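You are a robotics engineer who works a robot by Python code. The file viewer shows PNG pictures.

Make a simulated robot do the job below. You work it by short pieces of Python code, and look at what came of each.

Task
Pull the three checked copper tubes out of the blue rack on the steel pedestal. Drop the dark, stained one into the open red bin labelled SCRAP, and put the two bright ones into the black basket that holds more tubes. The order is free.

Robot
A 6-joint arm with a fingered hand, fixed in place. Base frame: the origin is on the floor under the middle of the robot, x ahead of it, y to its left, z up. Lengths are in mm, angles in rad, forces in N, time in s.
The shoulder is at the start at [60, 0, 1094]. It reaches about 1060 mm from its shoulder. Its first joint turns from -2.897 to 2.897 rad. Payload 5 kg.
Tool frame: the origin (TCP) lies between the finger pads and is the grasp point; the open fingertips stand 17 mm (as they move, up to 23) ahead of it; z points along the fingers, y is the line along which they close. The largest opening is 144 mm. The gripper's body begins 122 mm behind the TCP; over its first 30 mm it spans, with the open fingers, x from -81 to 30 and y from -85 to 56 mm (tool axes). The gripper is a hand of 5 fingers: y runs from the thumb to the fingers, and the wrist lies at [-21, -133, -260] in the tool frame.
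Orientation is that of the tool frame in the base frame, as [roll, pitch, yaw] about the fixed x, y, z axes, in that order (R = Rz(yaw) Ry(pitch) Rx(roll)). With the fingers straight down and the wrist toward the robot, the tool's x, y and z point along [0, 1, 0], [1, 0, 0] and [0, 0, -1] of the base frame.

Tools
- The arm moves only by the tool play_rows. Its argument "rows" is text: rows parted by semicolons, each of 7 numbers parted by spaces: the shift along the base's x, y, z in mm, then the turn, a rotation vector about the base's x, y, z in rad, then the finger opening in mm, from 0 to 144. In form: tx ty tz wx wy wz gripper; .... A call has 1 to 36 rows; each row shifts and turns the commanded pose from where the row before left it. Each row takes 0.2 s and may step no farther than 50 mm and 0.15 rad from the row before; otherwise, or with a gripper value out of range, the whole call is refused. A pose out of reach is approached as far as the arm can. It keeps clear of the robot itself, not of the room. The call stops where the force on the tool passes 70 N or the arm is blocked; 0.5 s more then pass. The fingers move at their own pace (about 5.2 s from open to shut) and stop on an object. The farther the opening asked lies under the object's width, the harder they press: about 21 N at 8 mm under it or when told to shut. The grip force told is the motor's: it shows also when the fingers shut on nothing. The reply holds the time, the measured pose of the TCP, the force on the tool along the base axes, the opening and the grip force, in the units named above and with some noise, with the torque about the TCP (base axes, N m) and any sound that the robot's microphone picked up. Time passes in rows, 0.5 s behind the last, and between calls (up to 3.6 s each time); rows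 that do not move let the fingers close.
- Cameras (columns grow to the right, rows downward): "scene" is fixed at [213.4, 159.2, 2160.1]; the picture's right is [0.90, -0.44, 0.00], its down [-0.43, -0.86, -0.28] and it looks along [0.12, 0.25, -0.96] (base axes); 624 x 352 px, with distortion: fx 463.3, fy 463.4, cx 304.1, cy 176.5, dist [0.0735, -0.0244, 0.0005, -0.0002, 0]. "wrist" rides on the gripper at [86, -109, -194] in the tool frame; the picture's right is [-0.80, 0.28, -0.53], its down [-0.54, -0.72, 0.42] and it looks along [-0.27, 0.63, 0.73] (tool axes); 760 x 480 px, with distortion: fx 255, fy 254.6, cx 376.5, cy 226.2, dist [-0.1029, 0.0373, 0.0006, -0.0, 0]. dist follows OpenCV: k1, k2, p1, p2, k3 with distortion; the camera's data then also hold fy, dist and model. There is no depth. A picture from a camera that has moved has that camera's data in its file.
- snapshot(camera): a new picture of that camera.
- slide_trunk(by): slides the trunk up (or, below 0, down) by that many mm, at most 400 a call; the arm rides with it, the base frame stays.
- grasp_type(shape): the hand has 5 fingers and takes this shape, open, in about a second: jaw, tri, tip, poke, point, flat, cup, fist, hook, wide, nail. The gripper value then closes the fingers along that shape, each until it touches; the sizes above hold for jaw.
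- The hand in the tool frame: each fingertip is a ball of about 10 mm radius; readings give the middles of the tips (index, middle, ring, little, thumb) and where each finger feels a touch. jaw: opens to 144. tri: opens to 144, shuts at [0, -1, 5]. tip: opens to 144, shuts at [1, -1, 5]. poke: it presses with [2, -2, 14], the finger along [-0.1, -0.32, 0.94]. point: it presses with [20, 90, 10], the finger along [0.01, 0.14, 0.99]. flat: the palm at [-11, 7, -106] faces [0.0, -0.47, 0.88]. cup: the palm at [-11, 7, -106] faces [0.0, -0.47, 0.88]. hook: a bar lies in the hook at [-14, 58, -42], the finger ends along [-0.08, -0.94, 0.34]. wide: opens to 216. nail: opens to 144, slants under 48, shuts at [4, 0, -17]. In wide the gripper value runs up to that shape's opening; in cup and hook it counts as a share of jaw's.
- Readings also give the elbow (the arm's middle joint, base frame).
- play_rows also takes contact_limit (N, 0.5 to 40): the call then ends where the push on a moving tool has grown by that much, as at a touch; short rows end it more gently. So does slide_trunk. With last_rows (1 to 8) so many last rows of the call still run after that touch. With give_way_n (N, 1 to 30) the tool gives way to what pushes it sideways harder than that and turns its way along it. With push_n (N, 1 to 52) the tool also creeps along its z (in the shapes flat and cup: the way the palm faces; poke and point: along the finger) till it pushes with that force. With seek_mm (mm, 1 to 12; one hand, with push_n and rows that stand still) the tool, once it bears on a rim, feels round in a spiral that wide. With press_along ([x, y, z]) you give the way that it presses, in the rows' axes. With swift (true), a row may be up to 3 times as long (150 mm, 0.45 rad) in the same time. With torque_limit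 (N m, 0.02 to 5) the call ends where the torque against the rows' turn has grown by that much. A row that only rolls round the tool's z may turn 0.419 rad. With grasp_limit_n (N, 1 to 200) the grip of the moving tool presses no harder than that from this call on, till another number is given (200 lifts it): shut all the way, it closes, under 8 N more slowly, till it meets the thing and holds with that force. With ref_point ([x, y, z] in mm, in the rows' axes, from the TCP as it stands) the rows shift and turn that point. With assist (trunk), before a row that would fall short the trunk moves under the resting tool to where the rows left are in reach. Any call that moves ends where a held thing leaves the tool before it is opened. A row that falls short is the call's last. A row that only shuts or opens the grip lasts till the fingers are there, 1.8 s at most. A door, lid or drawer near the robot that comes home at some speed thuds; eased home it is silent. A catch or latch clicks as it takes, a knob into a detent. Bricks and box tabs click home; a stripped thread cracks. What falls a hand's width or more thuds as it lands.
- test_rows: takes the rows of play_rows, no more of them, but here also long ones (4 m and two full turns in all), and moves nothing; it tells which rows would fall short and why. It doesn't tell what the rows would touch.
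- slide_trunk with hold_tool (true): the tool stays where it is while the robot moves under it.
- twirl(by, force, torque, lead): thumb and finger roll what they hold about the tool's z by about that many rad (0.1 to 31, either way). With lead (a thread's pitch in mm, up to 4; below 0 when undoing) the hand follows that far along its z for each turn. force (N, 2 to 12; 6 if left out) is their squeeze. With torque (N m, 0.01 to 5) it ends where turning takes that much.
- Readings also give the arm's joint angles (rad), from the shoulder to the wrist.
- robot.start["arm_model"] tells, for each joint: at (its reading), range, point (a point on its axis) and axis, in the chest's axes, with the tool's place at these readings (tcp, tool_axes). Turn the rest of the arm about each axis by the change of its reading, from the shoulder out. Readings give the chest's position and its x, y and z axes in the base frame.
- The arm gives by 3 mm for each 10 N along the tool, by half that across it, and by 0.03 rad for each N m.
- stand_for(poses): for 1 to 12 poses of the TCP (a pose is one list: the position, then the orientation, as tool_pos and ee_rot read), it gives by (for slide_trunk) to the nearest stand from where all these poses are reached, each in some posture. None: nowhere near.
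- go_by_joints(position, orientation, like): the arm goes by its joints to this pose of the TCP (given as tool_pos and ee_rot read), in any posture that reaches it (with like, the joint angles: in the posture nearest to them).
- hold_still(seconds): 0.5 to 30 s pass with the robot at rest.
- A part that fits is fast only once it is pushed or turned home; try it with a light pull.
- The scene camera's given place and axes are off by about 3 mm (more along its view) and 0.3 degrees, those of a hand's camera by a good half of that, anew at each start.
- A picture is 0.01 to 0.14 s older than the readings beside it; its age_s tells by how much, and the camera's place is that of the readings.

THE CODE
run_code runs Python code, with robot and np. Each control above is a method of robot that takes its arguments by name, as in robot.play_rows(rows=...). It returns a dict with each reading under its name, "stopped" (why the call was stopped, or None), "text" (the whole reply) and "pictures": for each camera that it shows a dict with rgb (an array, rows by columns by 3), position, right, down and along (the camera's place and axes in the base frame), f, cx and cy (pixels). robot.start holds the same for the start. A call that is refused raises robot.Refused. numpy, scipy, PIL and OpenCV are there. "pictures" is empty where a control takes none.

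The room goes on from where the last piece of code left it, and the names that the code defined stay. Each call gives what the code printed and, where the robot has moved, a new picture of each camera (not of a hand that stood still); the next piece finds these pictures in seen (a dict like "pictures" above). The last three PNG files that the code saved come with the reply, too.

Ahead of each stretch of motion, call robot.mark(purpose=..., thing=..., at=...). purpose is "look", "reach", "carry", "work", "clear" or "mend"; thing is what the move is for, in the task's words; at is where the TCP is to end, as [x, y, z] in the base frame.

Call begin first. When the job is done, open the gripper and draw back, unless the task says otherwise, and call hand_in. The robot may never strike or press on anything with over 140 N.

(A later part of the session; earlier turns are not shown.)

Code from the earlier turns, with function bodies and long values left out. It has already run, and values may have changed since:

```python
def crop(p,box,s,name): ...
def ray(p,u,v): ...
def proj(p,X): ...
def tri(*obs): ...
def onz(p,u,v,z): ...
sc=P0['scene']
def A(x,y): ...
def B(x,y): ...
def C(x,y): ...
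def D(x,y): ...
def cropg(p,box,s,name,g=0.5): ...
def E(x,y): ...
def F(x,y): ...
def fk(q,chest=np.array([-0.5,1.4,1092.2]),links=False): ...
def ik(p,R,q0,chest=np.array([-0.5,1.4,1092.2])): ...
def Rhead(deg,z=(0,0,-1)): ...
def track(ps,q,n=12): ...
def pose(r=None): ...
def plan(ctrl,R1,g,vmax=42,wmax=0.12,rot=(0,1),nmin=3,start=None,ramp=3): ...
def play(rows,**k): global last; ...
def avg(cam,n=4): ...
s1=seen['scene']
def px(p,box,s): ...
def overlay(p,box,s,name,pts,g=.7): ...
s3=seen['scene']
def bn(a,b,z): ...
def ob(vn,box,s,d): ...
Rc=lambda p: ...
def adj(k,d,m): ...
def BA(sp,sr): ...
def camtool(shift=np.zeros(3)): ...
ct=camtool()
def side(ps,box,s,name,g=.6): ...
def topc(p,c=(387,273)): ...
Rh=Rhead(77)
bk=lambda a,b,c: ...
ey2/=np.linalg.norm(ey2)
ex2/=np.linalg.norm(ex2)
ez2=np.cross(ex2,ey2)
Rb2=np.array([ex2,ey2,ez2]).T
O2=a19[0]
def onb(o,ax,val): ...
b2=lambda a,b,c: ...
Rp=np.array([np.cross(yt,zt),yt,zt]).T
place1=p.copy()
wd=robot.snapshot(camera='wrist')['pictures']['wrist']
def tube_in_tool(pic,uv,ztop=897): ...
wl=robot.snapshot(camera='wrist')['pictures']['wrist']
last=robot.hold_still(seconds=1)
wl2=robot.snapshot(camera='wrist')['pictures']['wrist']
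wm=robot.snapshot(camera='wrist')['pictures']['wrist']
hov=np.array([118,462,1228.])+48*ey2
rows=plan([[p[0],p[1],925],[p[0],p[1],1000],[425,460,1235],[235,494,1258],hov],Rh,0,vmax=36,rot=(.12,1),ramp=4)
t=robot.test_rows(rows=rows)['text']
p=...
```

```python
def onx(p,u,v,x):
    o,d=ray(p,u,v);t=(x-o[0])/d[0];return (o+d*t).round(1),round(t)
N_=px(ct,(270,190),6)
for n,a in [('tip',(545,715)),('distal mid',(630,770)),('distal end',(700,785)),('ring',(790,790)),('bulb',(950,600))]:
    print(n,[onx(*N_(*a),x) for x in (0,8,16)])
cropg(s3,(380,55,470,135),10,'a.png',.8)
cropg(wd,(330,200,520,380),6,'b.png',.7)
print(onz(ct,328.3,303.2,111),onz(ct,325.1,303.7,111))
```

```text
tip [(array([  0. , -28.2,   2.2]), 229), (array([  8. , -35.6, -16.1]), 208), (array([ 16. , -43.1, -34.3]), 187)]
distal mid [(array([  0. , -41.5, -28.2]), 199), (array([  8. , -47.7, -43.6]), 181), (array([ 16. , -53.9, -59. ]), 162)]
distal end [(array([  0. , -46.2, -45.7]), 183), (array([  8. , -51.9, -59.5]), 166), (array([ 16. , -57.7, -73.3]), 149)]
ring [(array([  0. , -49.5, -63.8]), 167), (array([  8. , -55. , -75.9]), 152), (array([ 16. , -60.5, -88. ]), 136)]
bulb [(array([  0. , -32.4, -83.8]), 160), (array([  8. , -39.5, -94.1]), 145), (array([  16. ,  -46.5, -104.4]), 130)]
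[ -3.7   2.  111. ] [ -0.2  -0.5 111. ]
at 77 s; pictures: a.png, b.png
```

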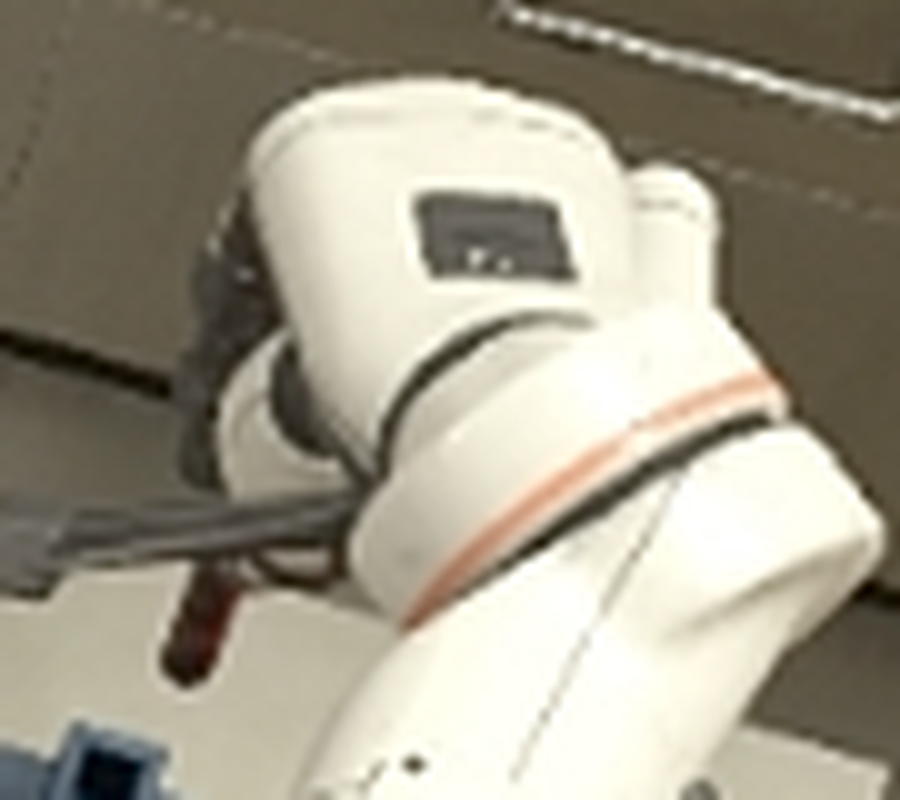

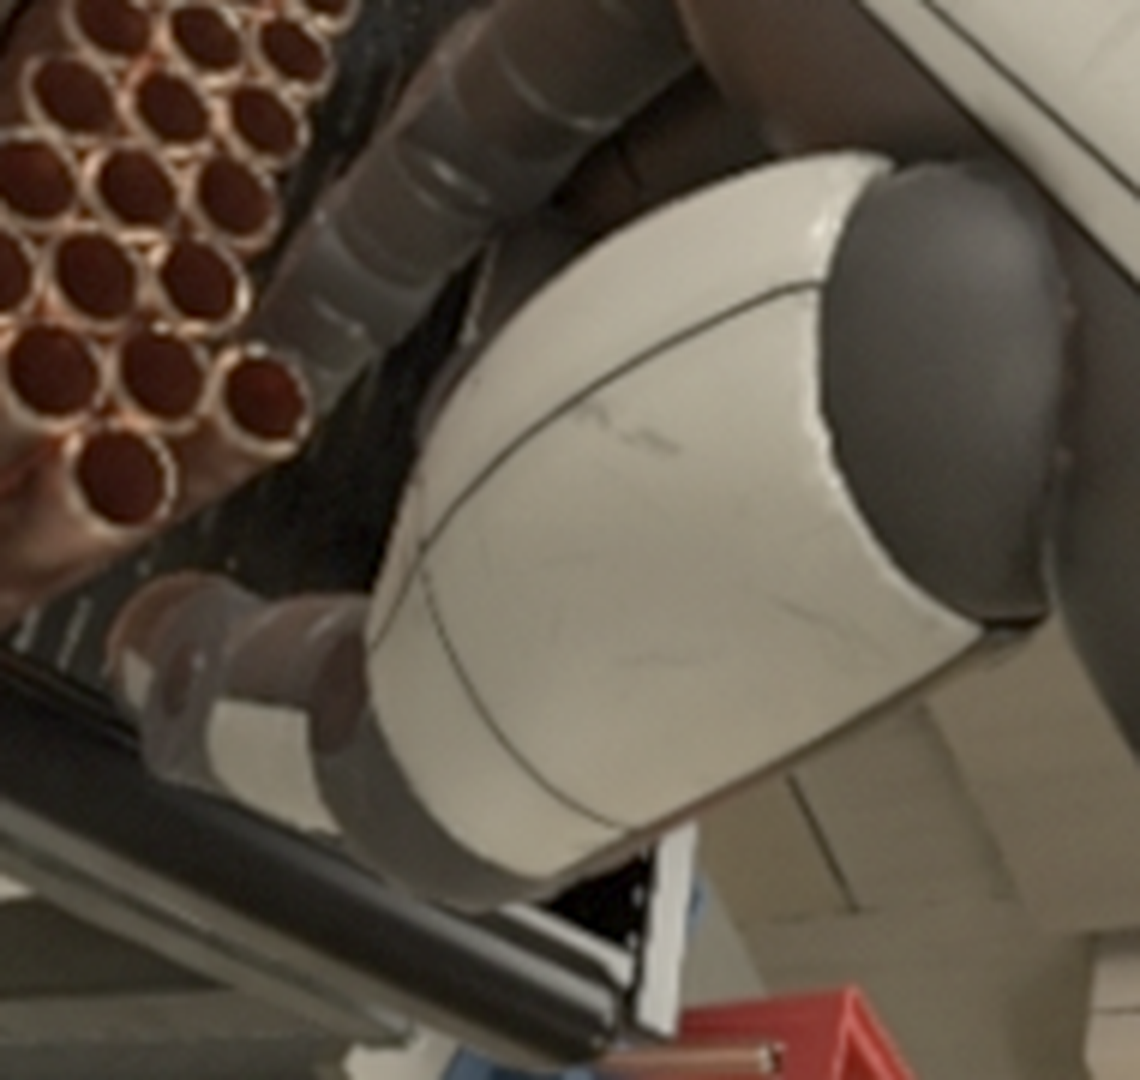

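```python
ft2=np.array([-2,1.5,111.])
pre=b2(26,104,-116)-Rp@ft2;mid=b2(42,101,-65)-Rp@ft2
rows=plan([mid,pre],Rp,0,vmax=20,wmax=.06)
t=robot.test_rows(rows=rows+'; %.1f %.1f %.1f 0 0 0 0'%tuple(-25*ez2))['text'];print(t)
if t.startswith('every'):
    robot.mark(purpose='carry',thing='second bright tube to the black basket that holds more tubes',at=(b2(23,104,-132)-Rp@ft2).tolist())
    r=play(rows)
    if not r['stopped']:
        p,R=pose();f=(p+R@ft2-O2)@Rb2;print(f)
        c=np.clip([23-f[0],104-f[1]],-5,5)/3
        r=play('; '.join('%.2f %.2f %.2f 0 0 0 0'%tuple(-3.5*ez2+((c[0]*ex2+c[1]*ey2) if i<3 else 0)) for i in range(8)),contact_limit=2.5)
    wo=robot.snapshot(camera='wrist')['pictures']['wrist'];p,R=pose();print((p+R@ft2-O2)@Rb2)
    cropg(wo,(270,200,450,380),6,'a.png',.5)
```

```text
every row is in reach
fingertips at the last pose, as now bent (base frame): [[107.0, 556.0, 1088.0], [95.0, 527.0, 1175.0], [113.0, 517.0, 1189.0], [128.0, 512.0, 1200.0], [105.0, 524.0, 1087.0]]
t: 79.1
tool_pos: [94.8, 536.9, 1115.9]
ee_rot: [3.027, 0.225, 2.887]
force: [0.0, 0.1, 0.1]
moment: [-0.02, 0.04, 0.01]
finger_gap: 13.0
finger_force: 8.4
shape: tip
fingertips: [[2.2, 18.0, 5.0], [-13.3, -3.1, -82.9], [-35.6, -7.0, -93.4], [-53.1, -8.1, -99.5], [-3.1, -14.4, 4.1]]
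touch: [[-0.1, 9.8, 4.9], -, -, -, [-1.7, -4.8, 4.2]]
joint angles: [-1.665, -0.15, 0.0, 2.039, -0.873, 0.777, 0.468]
elbow: [59.4, -15.3, 1447.9]
joints allow a turn about the tool's z of: [0.698, -2.269]
trunk travel left (down, up): [-503.0, 87.0]
chest position: [-2.0, 1.3, 1094.0]
chest axes: [[1.0, 0.0, 0.0004], [0.0, 1.0, -0.0014], [-0.0004, 0.0014, 1.0]]
[  24.99231469  104.08815864 -115.11536113]
t: 81.0
tool_pos: [98.9, 539.2, 1096.7]
ee_rot: [3.027, 0.223, 2.887]
force: [-0.1, -0.6, 0.5]
moment: [0.03, -0.03, 0.0]
finger_gap: 12.7
finger_force: 8.1
shape: tip
fingertips: [[1.6, 18.1, 6.0], [-13.3, -3.1, -82.9], [-35.6, -7.0, -93.4], [-53.1, -8.1, -99.5], [-2.8, -12.9, 3.9]]
touch: [[1.5, 10.5, 4.7], -, -, -, [-2.7, -4.3, 4.0]]
joint angles: [-1.655, -0.134, 0.0, 2.068, -0.89, 0.726, 0.518]
elbow: [63.3, -7.3, 1449.9]
joints allow a turn about the tool's z of: [0.698, -0.175]
trunk travel left (down, up): [-503.0, 87.0]
chest position: [-2.0, 1.3, 1094.0]
chest axes: [[1.0, 0.0, 0.0005], [0.0, 1.0, -0.0014], [-0.0005, 0.0014, 1.0]]
stopped in row 7: the force on the tool changed by as much as was asked; the commanded pose now lies on the row's line, as far along as the tool got
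[  22.93241486  105.14396217 -134.7624883 ]
at 81 s; pictures: scene, wrist, a.png
```

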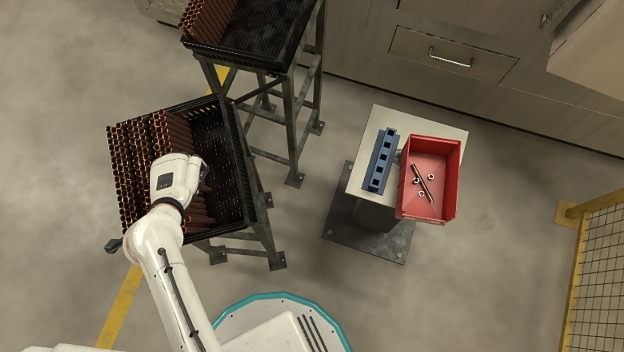

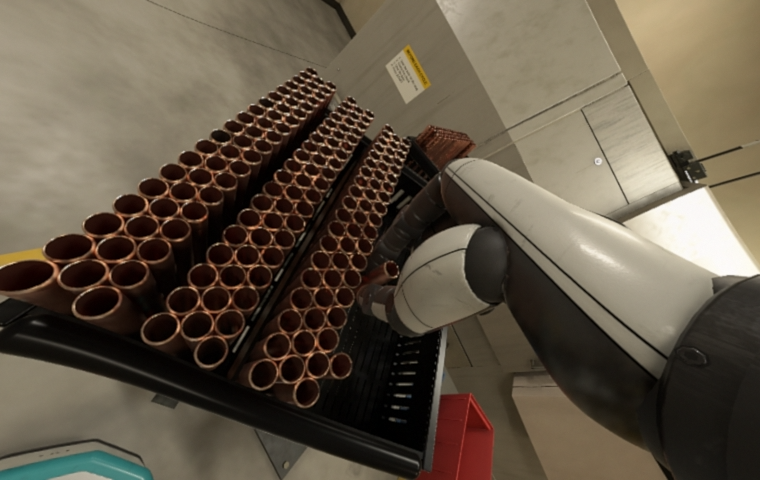

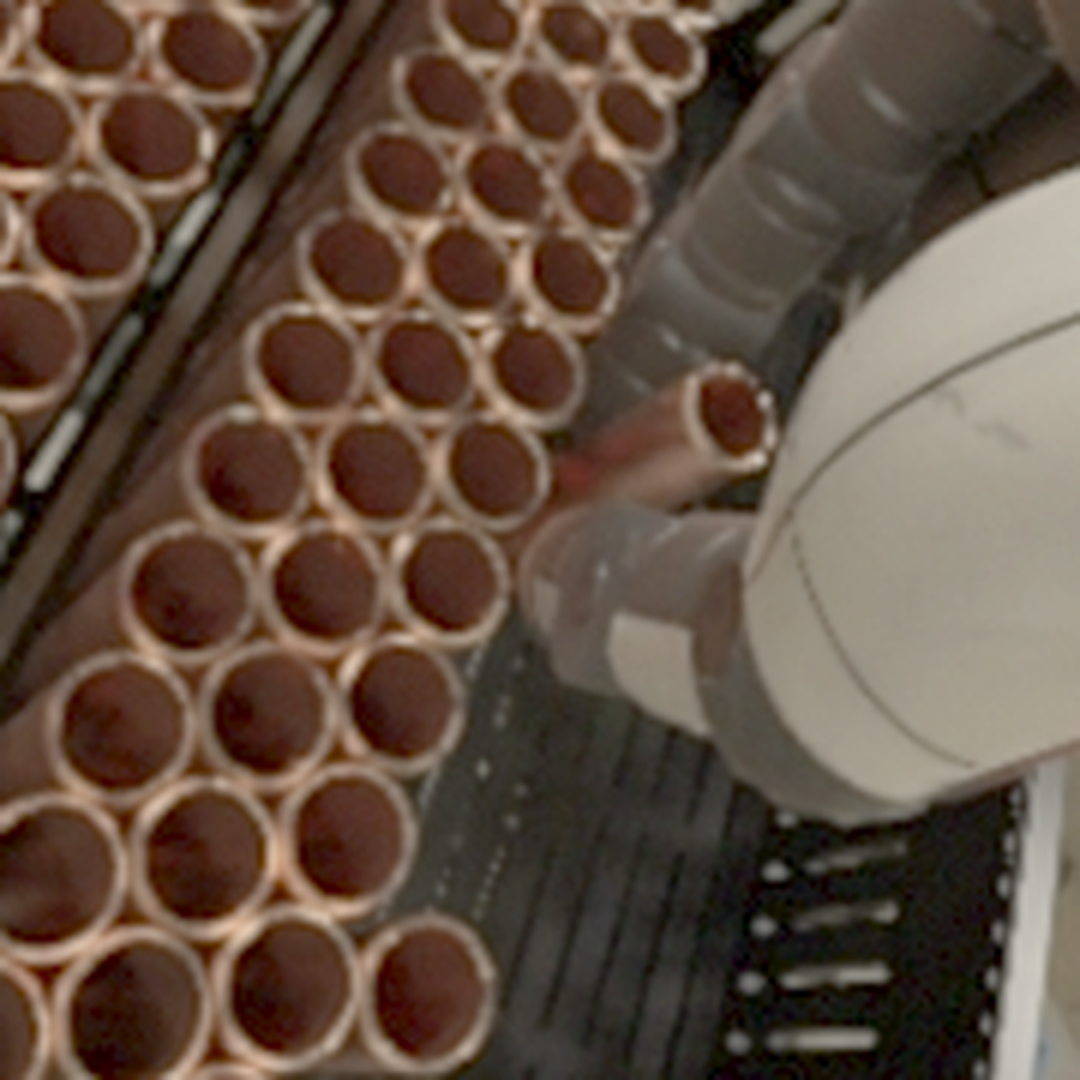

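```python
p,R=pose();end=np.array([300,470,1270.])
robot.mark(purpose='clear',thing='second bright tube in the black basket',at=end.tolist())
r=play('0 0 0 0 0 0 34')
wp=robot.snapshot(camera='wrist')['pictures']['wrist']
cropg(wp,(270,200,450,380),6,'a.png',.5)
```

```text
t: 82.7
tool_pos: [99.1, 539.1, 1096.5]
ee_rot: [3.027, 0.223, 2.887]
force: [0.0, 0.4, 0.2]
mean force: [-0.24, 0.11, 0.33]
moment: [0.01, 0.01, -0.02]
finger_gap: 33.0
finger_force: 0.0
shape: tip
fingertips: [[0.8, 26.6, 6.2], [-12.7, -5.1, -67.8], [-34.8, -8.3, -79.9], [-52.4, -11.4, -89.1], [-0.7, -28.0, 4.1]]
joint angles: [-1.655, -0.134, 0.0, 2.07, -0.892, 0.726, 0.518]
elbow: [63.3, -7.3, 1449.9]
joints allow a turn about the tool's z of: [0.698, -0.175]
trunk travel left (down, up): [-503.0, 87.0]
chest position: [-2.0, 1.4, 1094.0]
chest axes: [[1.0, 0.0, 0.0004], [0.0, 1.0, -0.0015], [-0.0004, 0.0015, 1.0]]
at 83 s; pictures: scene, wrist, a.png
```

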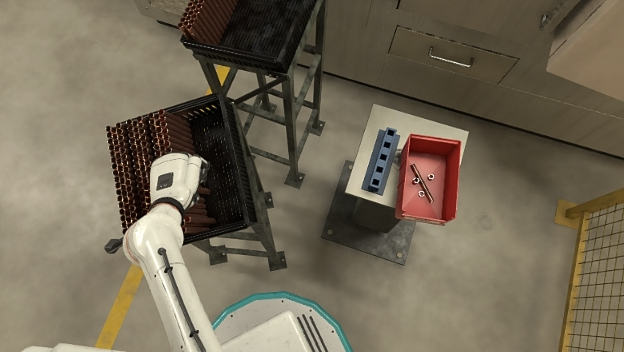

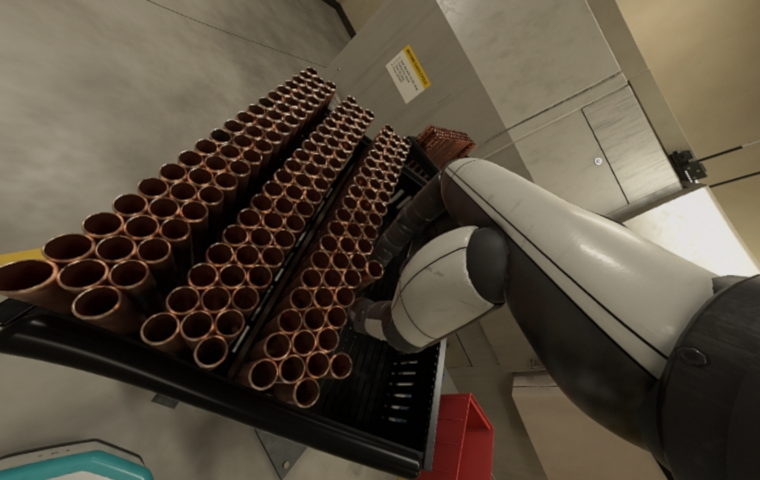

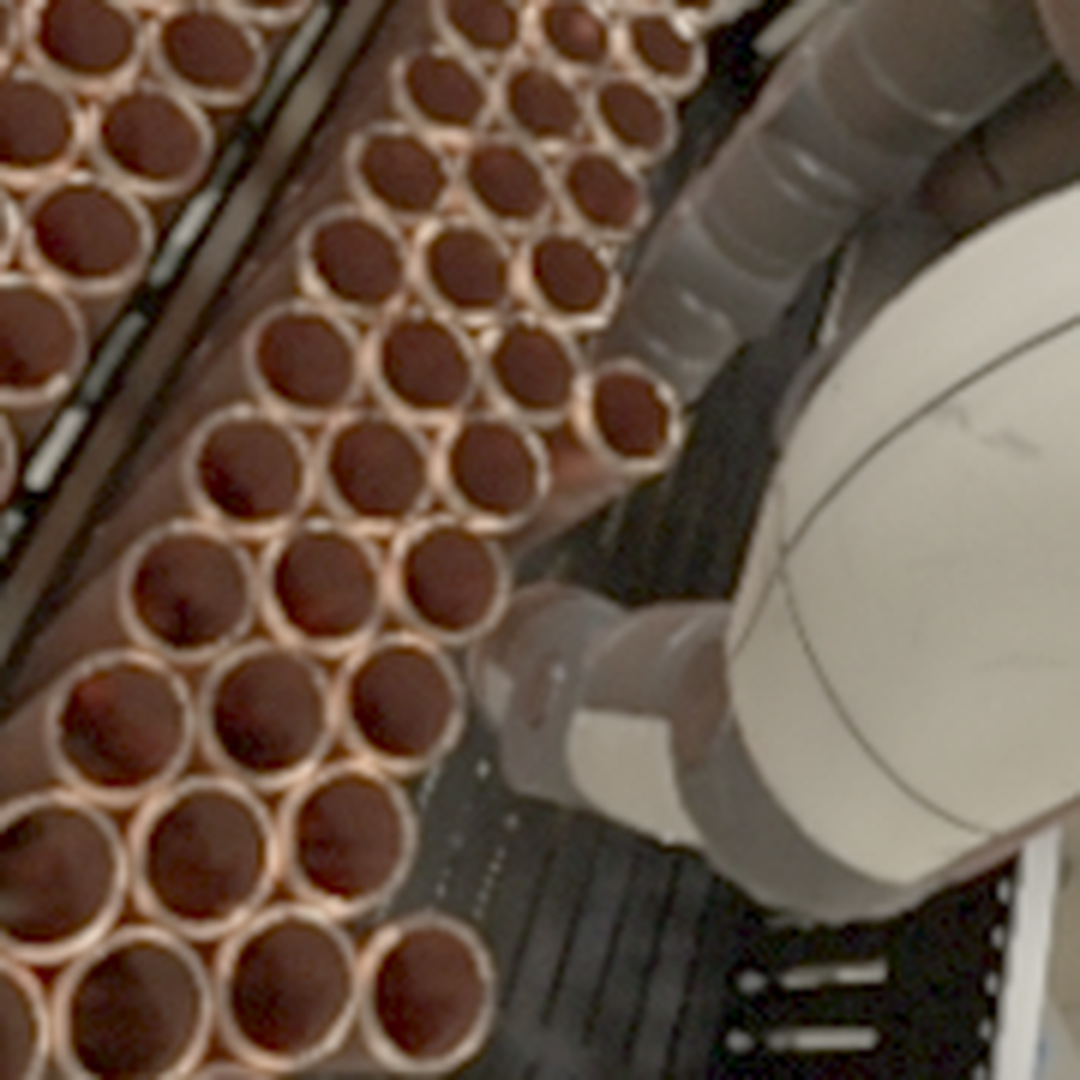

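```python
p,R=pose()
rows=plan([p+45*ez2+5*ex2,p+130*ez2+50*ex2,end],Rhead(70),34,vmax=26,rot=(.25,1))
rl=rows.split('; ');h=(plan.Q[:-1]-p)@ez2
rows='; '.join(x if hh<55 else x.rsplit(' ',1)[0]+' 144' for x,hh in zip(rl,h))
t=robot.test_rows(rows=rows)['text'];print(t)
if t.startswith('every'):
    r=play(rows)
    last=robot.hold_still(seconds=2);print(last['text'])
    sf=robot.snapshot(camera='scene')['pictures']['scene'];wq=robot.snapshot(camera='wrist')['pictures']['wrist']
    side([s1,sf],(100,85,270,265),4,'a.png',.6)
    side([sc,sf],(335,95,480,235),5,'b.png',.8)
    cropg(wq,(250,280,520,480),4,'c.png',.7)
```

```text
every row is in reach
fingertips at the last pose, as now bent (base frame): [[310.0, 494.0, 1265.0], [310.0, 460.0, 1339.0], [331.0, 448.0, 1351.0], [346.0, 441.0, 1360.0], [292.0, 442.0, 1267.0]]
t: 86.4
tool_pos: [302.0, 467.8, 1270.8]
ee_rot: [-3.138, 0.005, 2.795]
force: [0.4, 0.1, -0.5]
moment: [-0.02, -0.03, 0.03]
finger_gap: 136.9
finger_force: 0.1
shape: tip
fingertips: [[0.1, 80.4, 4.1], [-12.0, -5.3, -66.8], [-34.6, -10.0, -77.3], [-50.9, -12.0, -88.7], [-0.4, -82.6, 2.7]]
joint angles: [-0.997, -0.124, 0.0, 1.587, -0.188, 1.239, -0.606]
elbow: [59.4, -2.3, 1452.2]
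joints allow a turn about the tool's z of: [1.92, -1.571]
trunk travel left (down, up): [-503.0, 87.0]
chest position: [-1.4, 1.2, 1094.0]
chest axes: [[1.0, 0.0, 0.0], [0.0, 1.0, -0.0013], [0.0, 0.0013, 1.0]]
t: 88.7
tool_pos: [302.3, 468.0, 1270.7]
ee_rot: [-3.138, 0.007, 2.795]
force: [0.5, -0.1, 0.0]
mean force: [-0.18, 0.04, 0.09]
moment: [-0.02, -0.03, 0.0]
finger_gap: 136.9
finger_force: 0.1
shape: tip
fingertips: [[0.1, 80.4, 4.1], [-12.0, -5.3, -66.8], [-34.6, -10.0, -77.3], [-50.9, -12.0, -88.7], [-0.4, -82.6, 2.7]]
joint angles: [-0.997, -0.124, 0.0, 1.587, -0.19, 1.239, -0.604]
elbow: [59.4, -2.3, 1452.2]
trunk travel left (down, up): [-503.0, 87.0]
chest position: [-1.4, 1.2, 1094.0]
chest axes: [[1.0, 0.0, -0.0001], [0.0, 1.0, -0.0013], [0.0001, 0.0013, 1.0]]
at 90 s; pictures: scene, wrist, a.png, b.png, c.png
```

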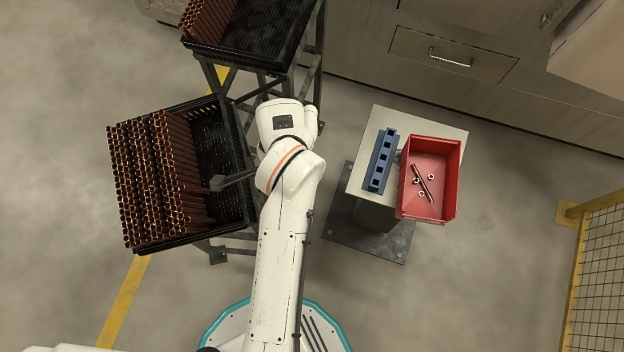

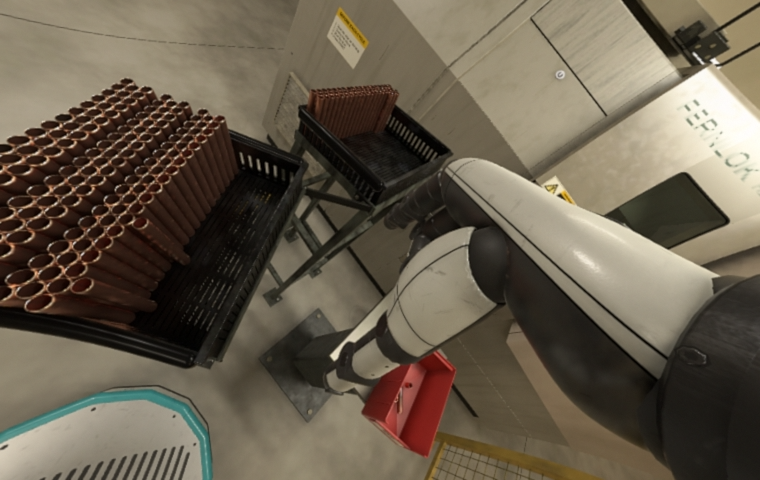

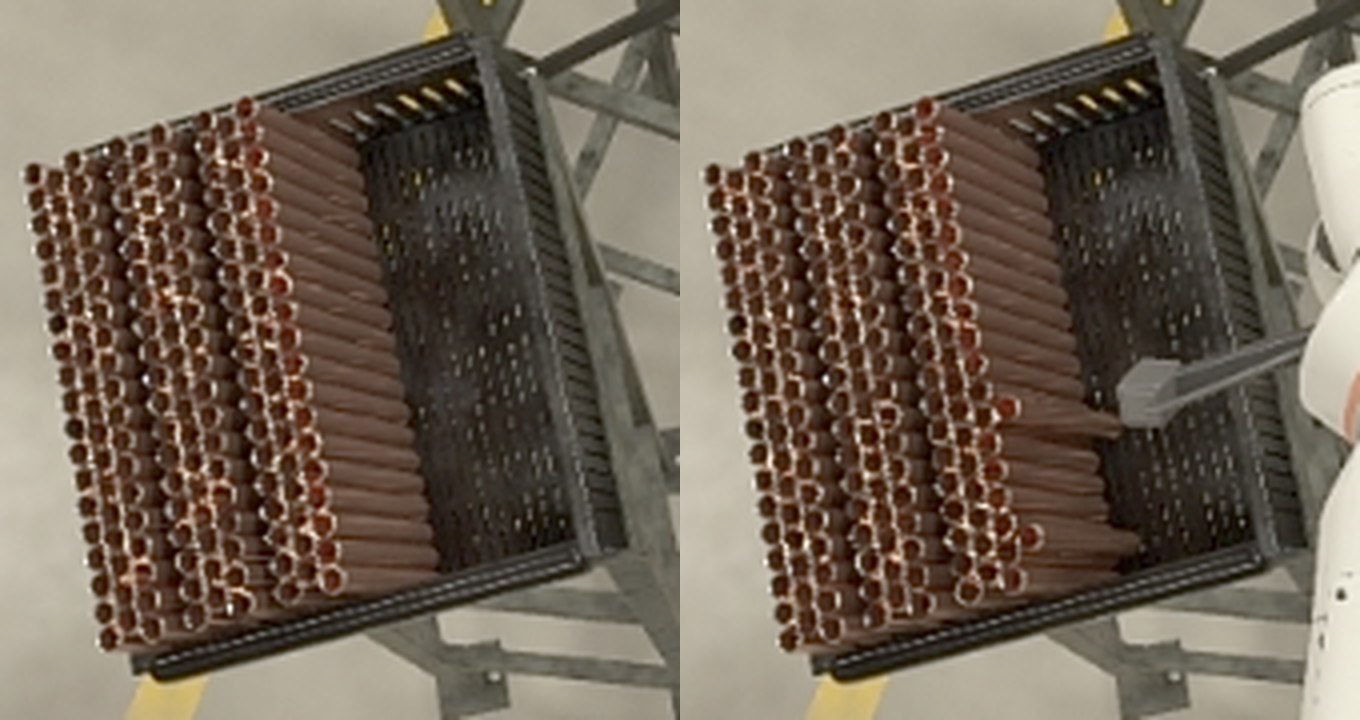

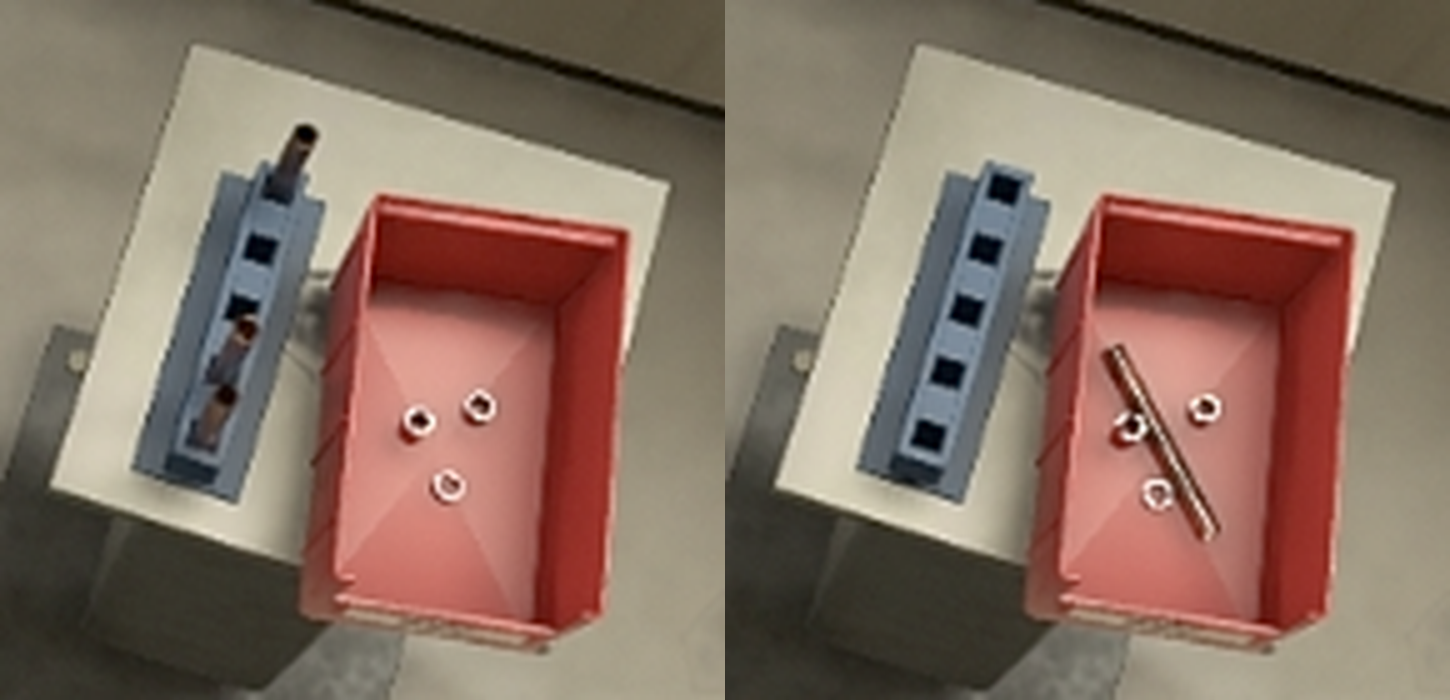

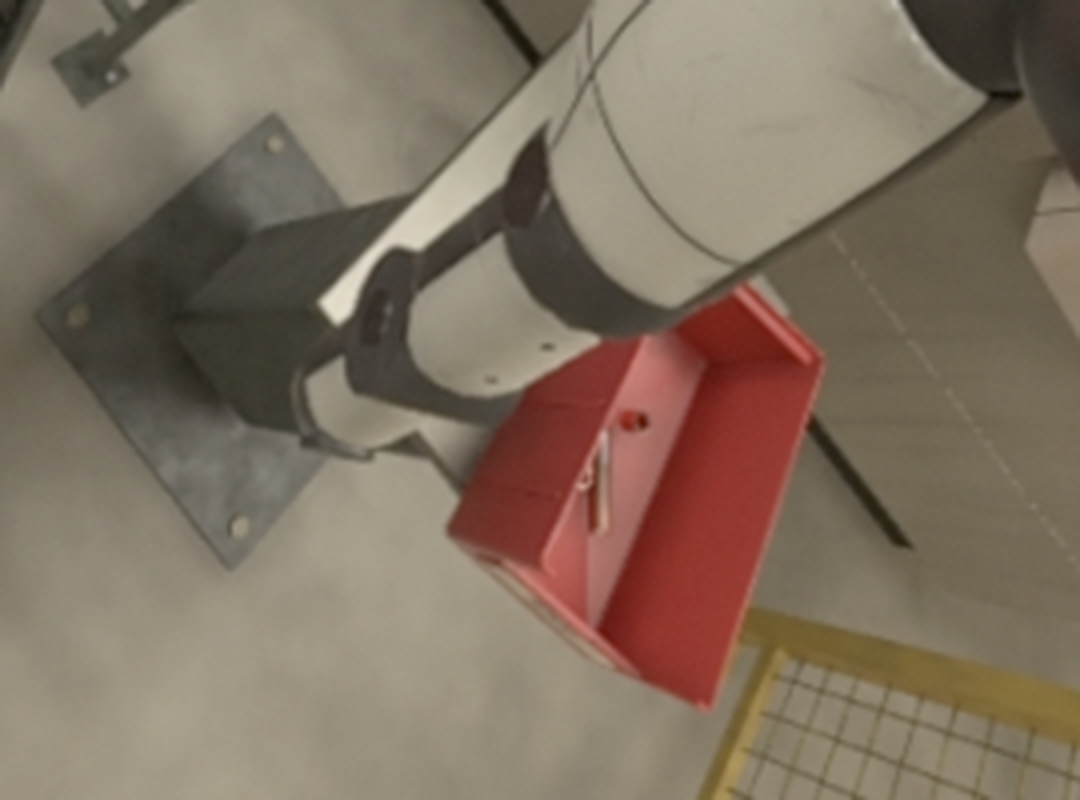

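Request:
hand_in()

```text
Handed in.
```

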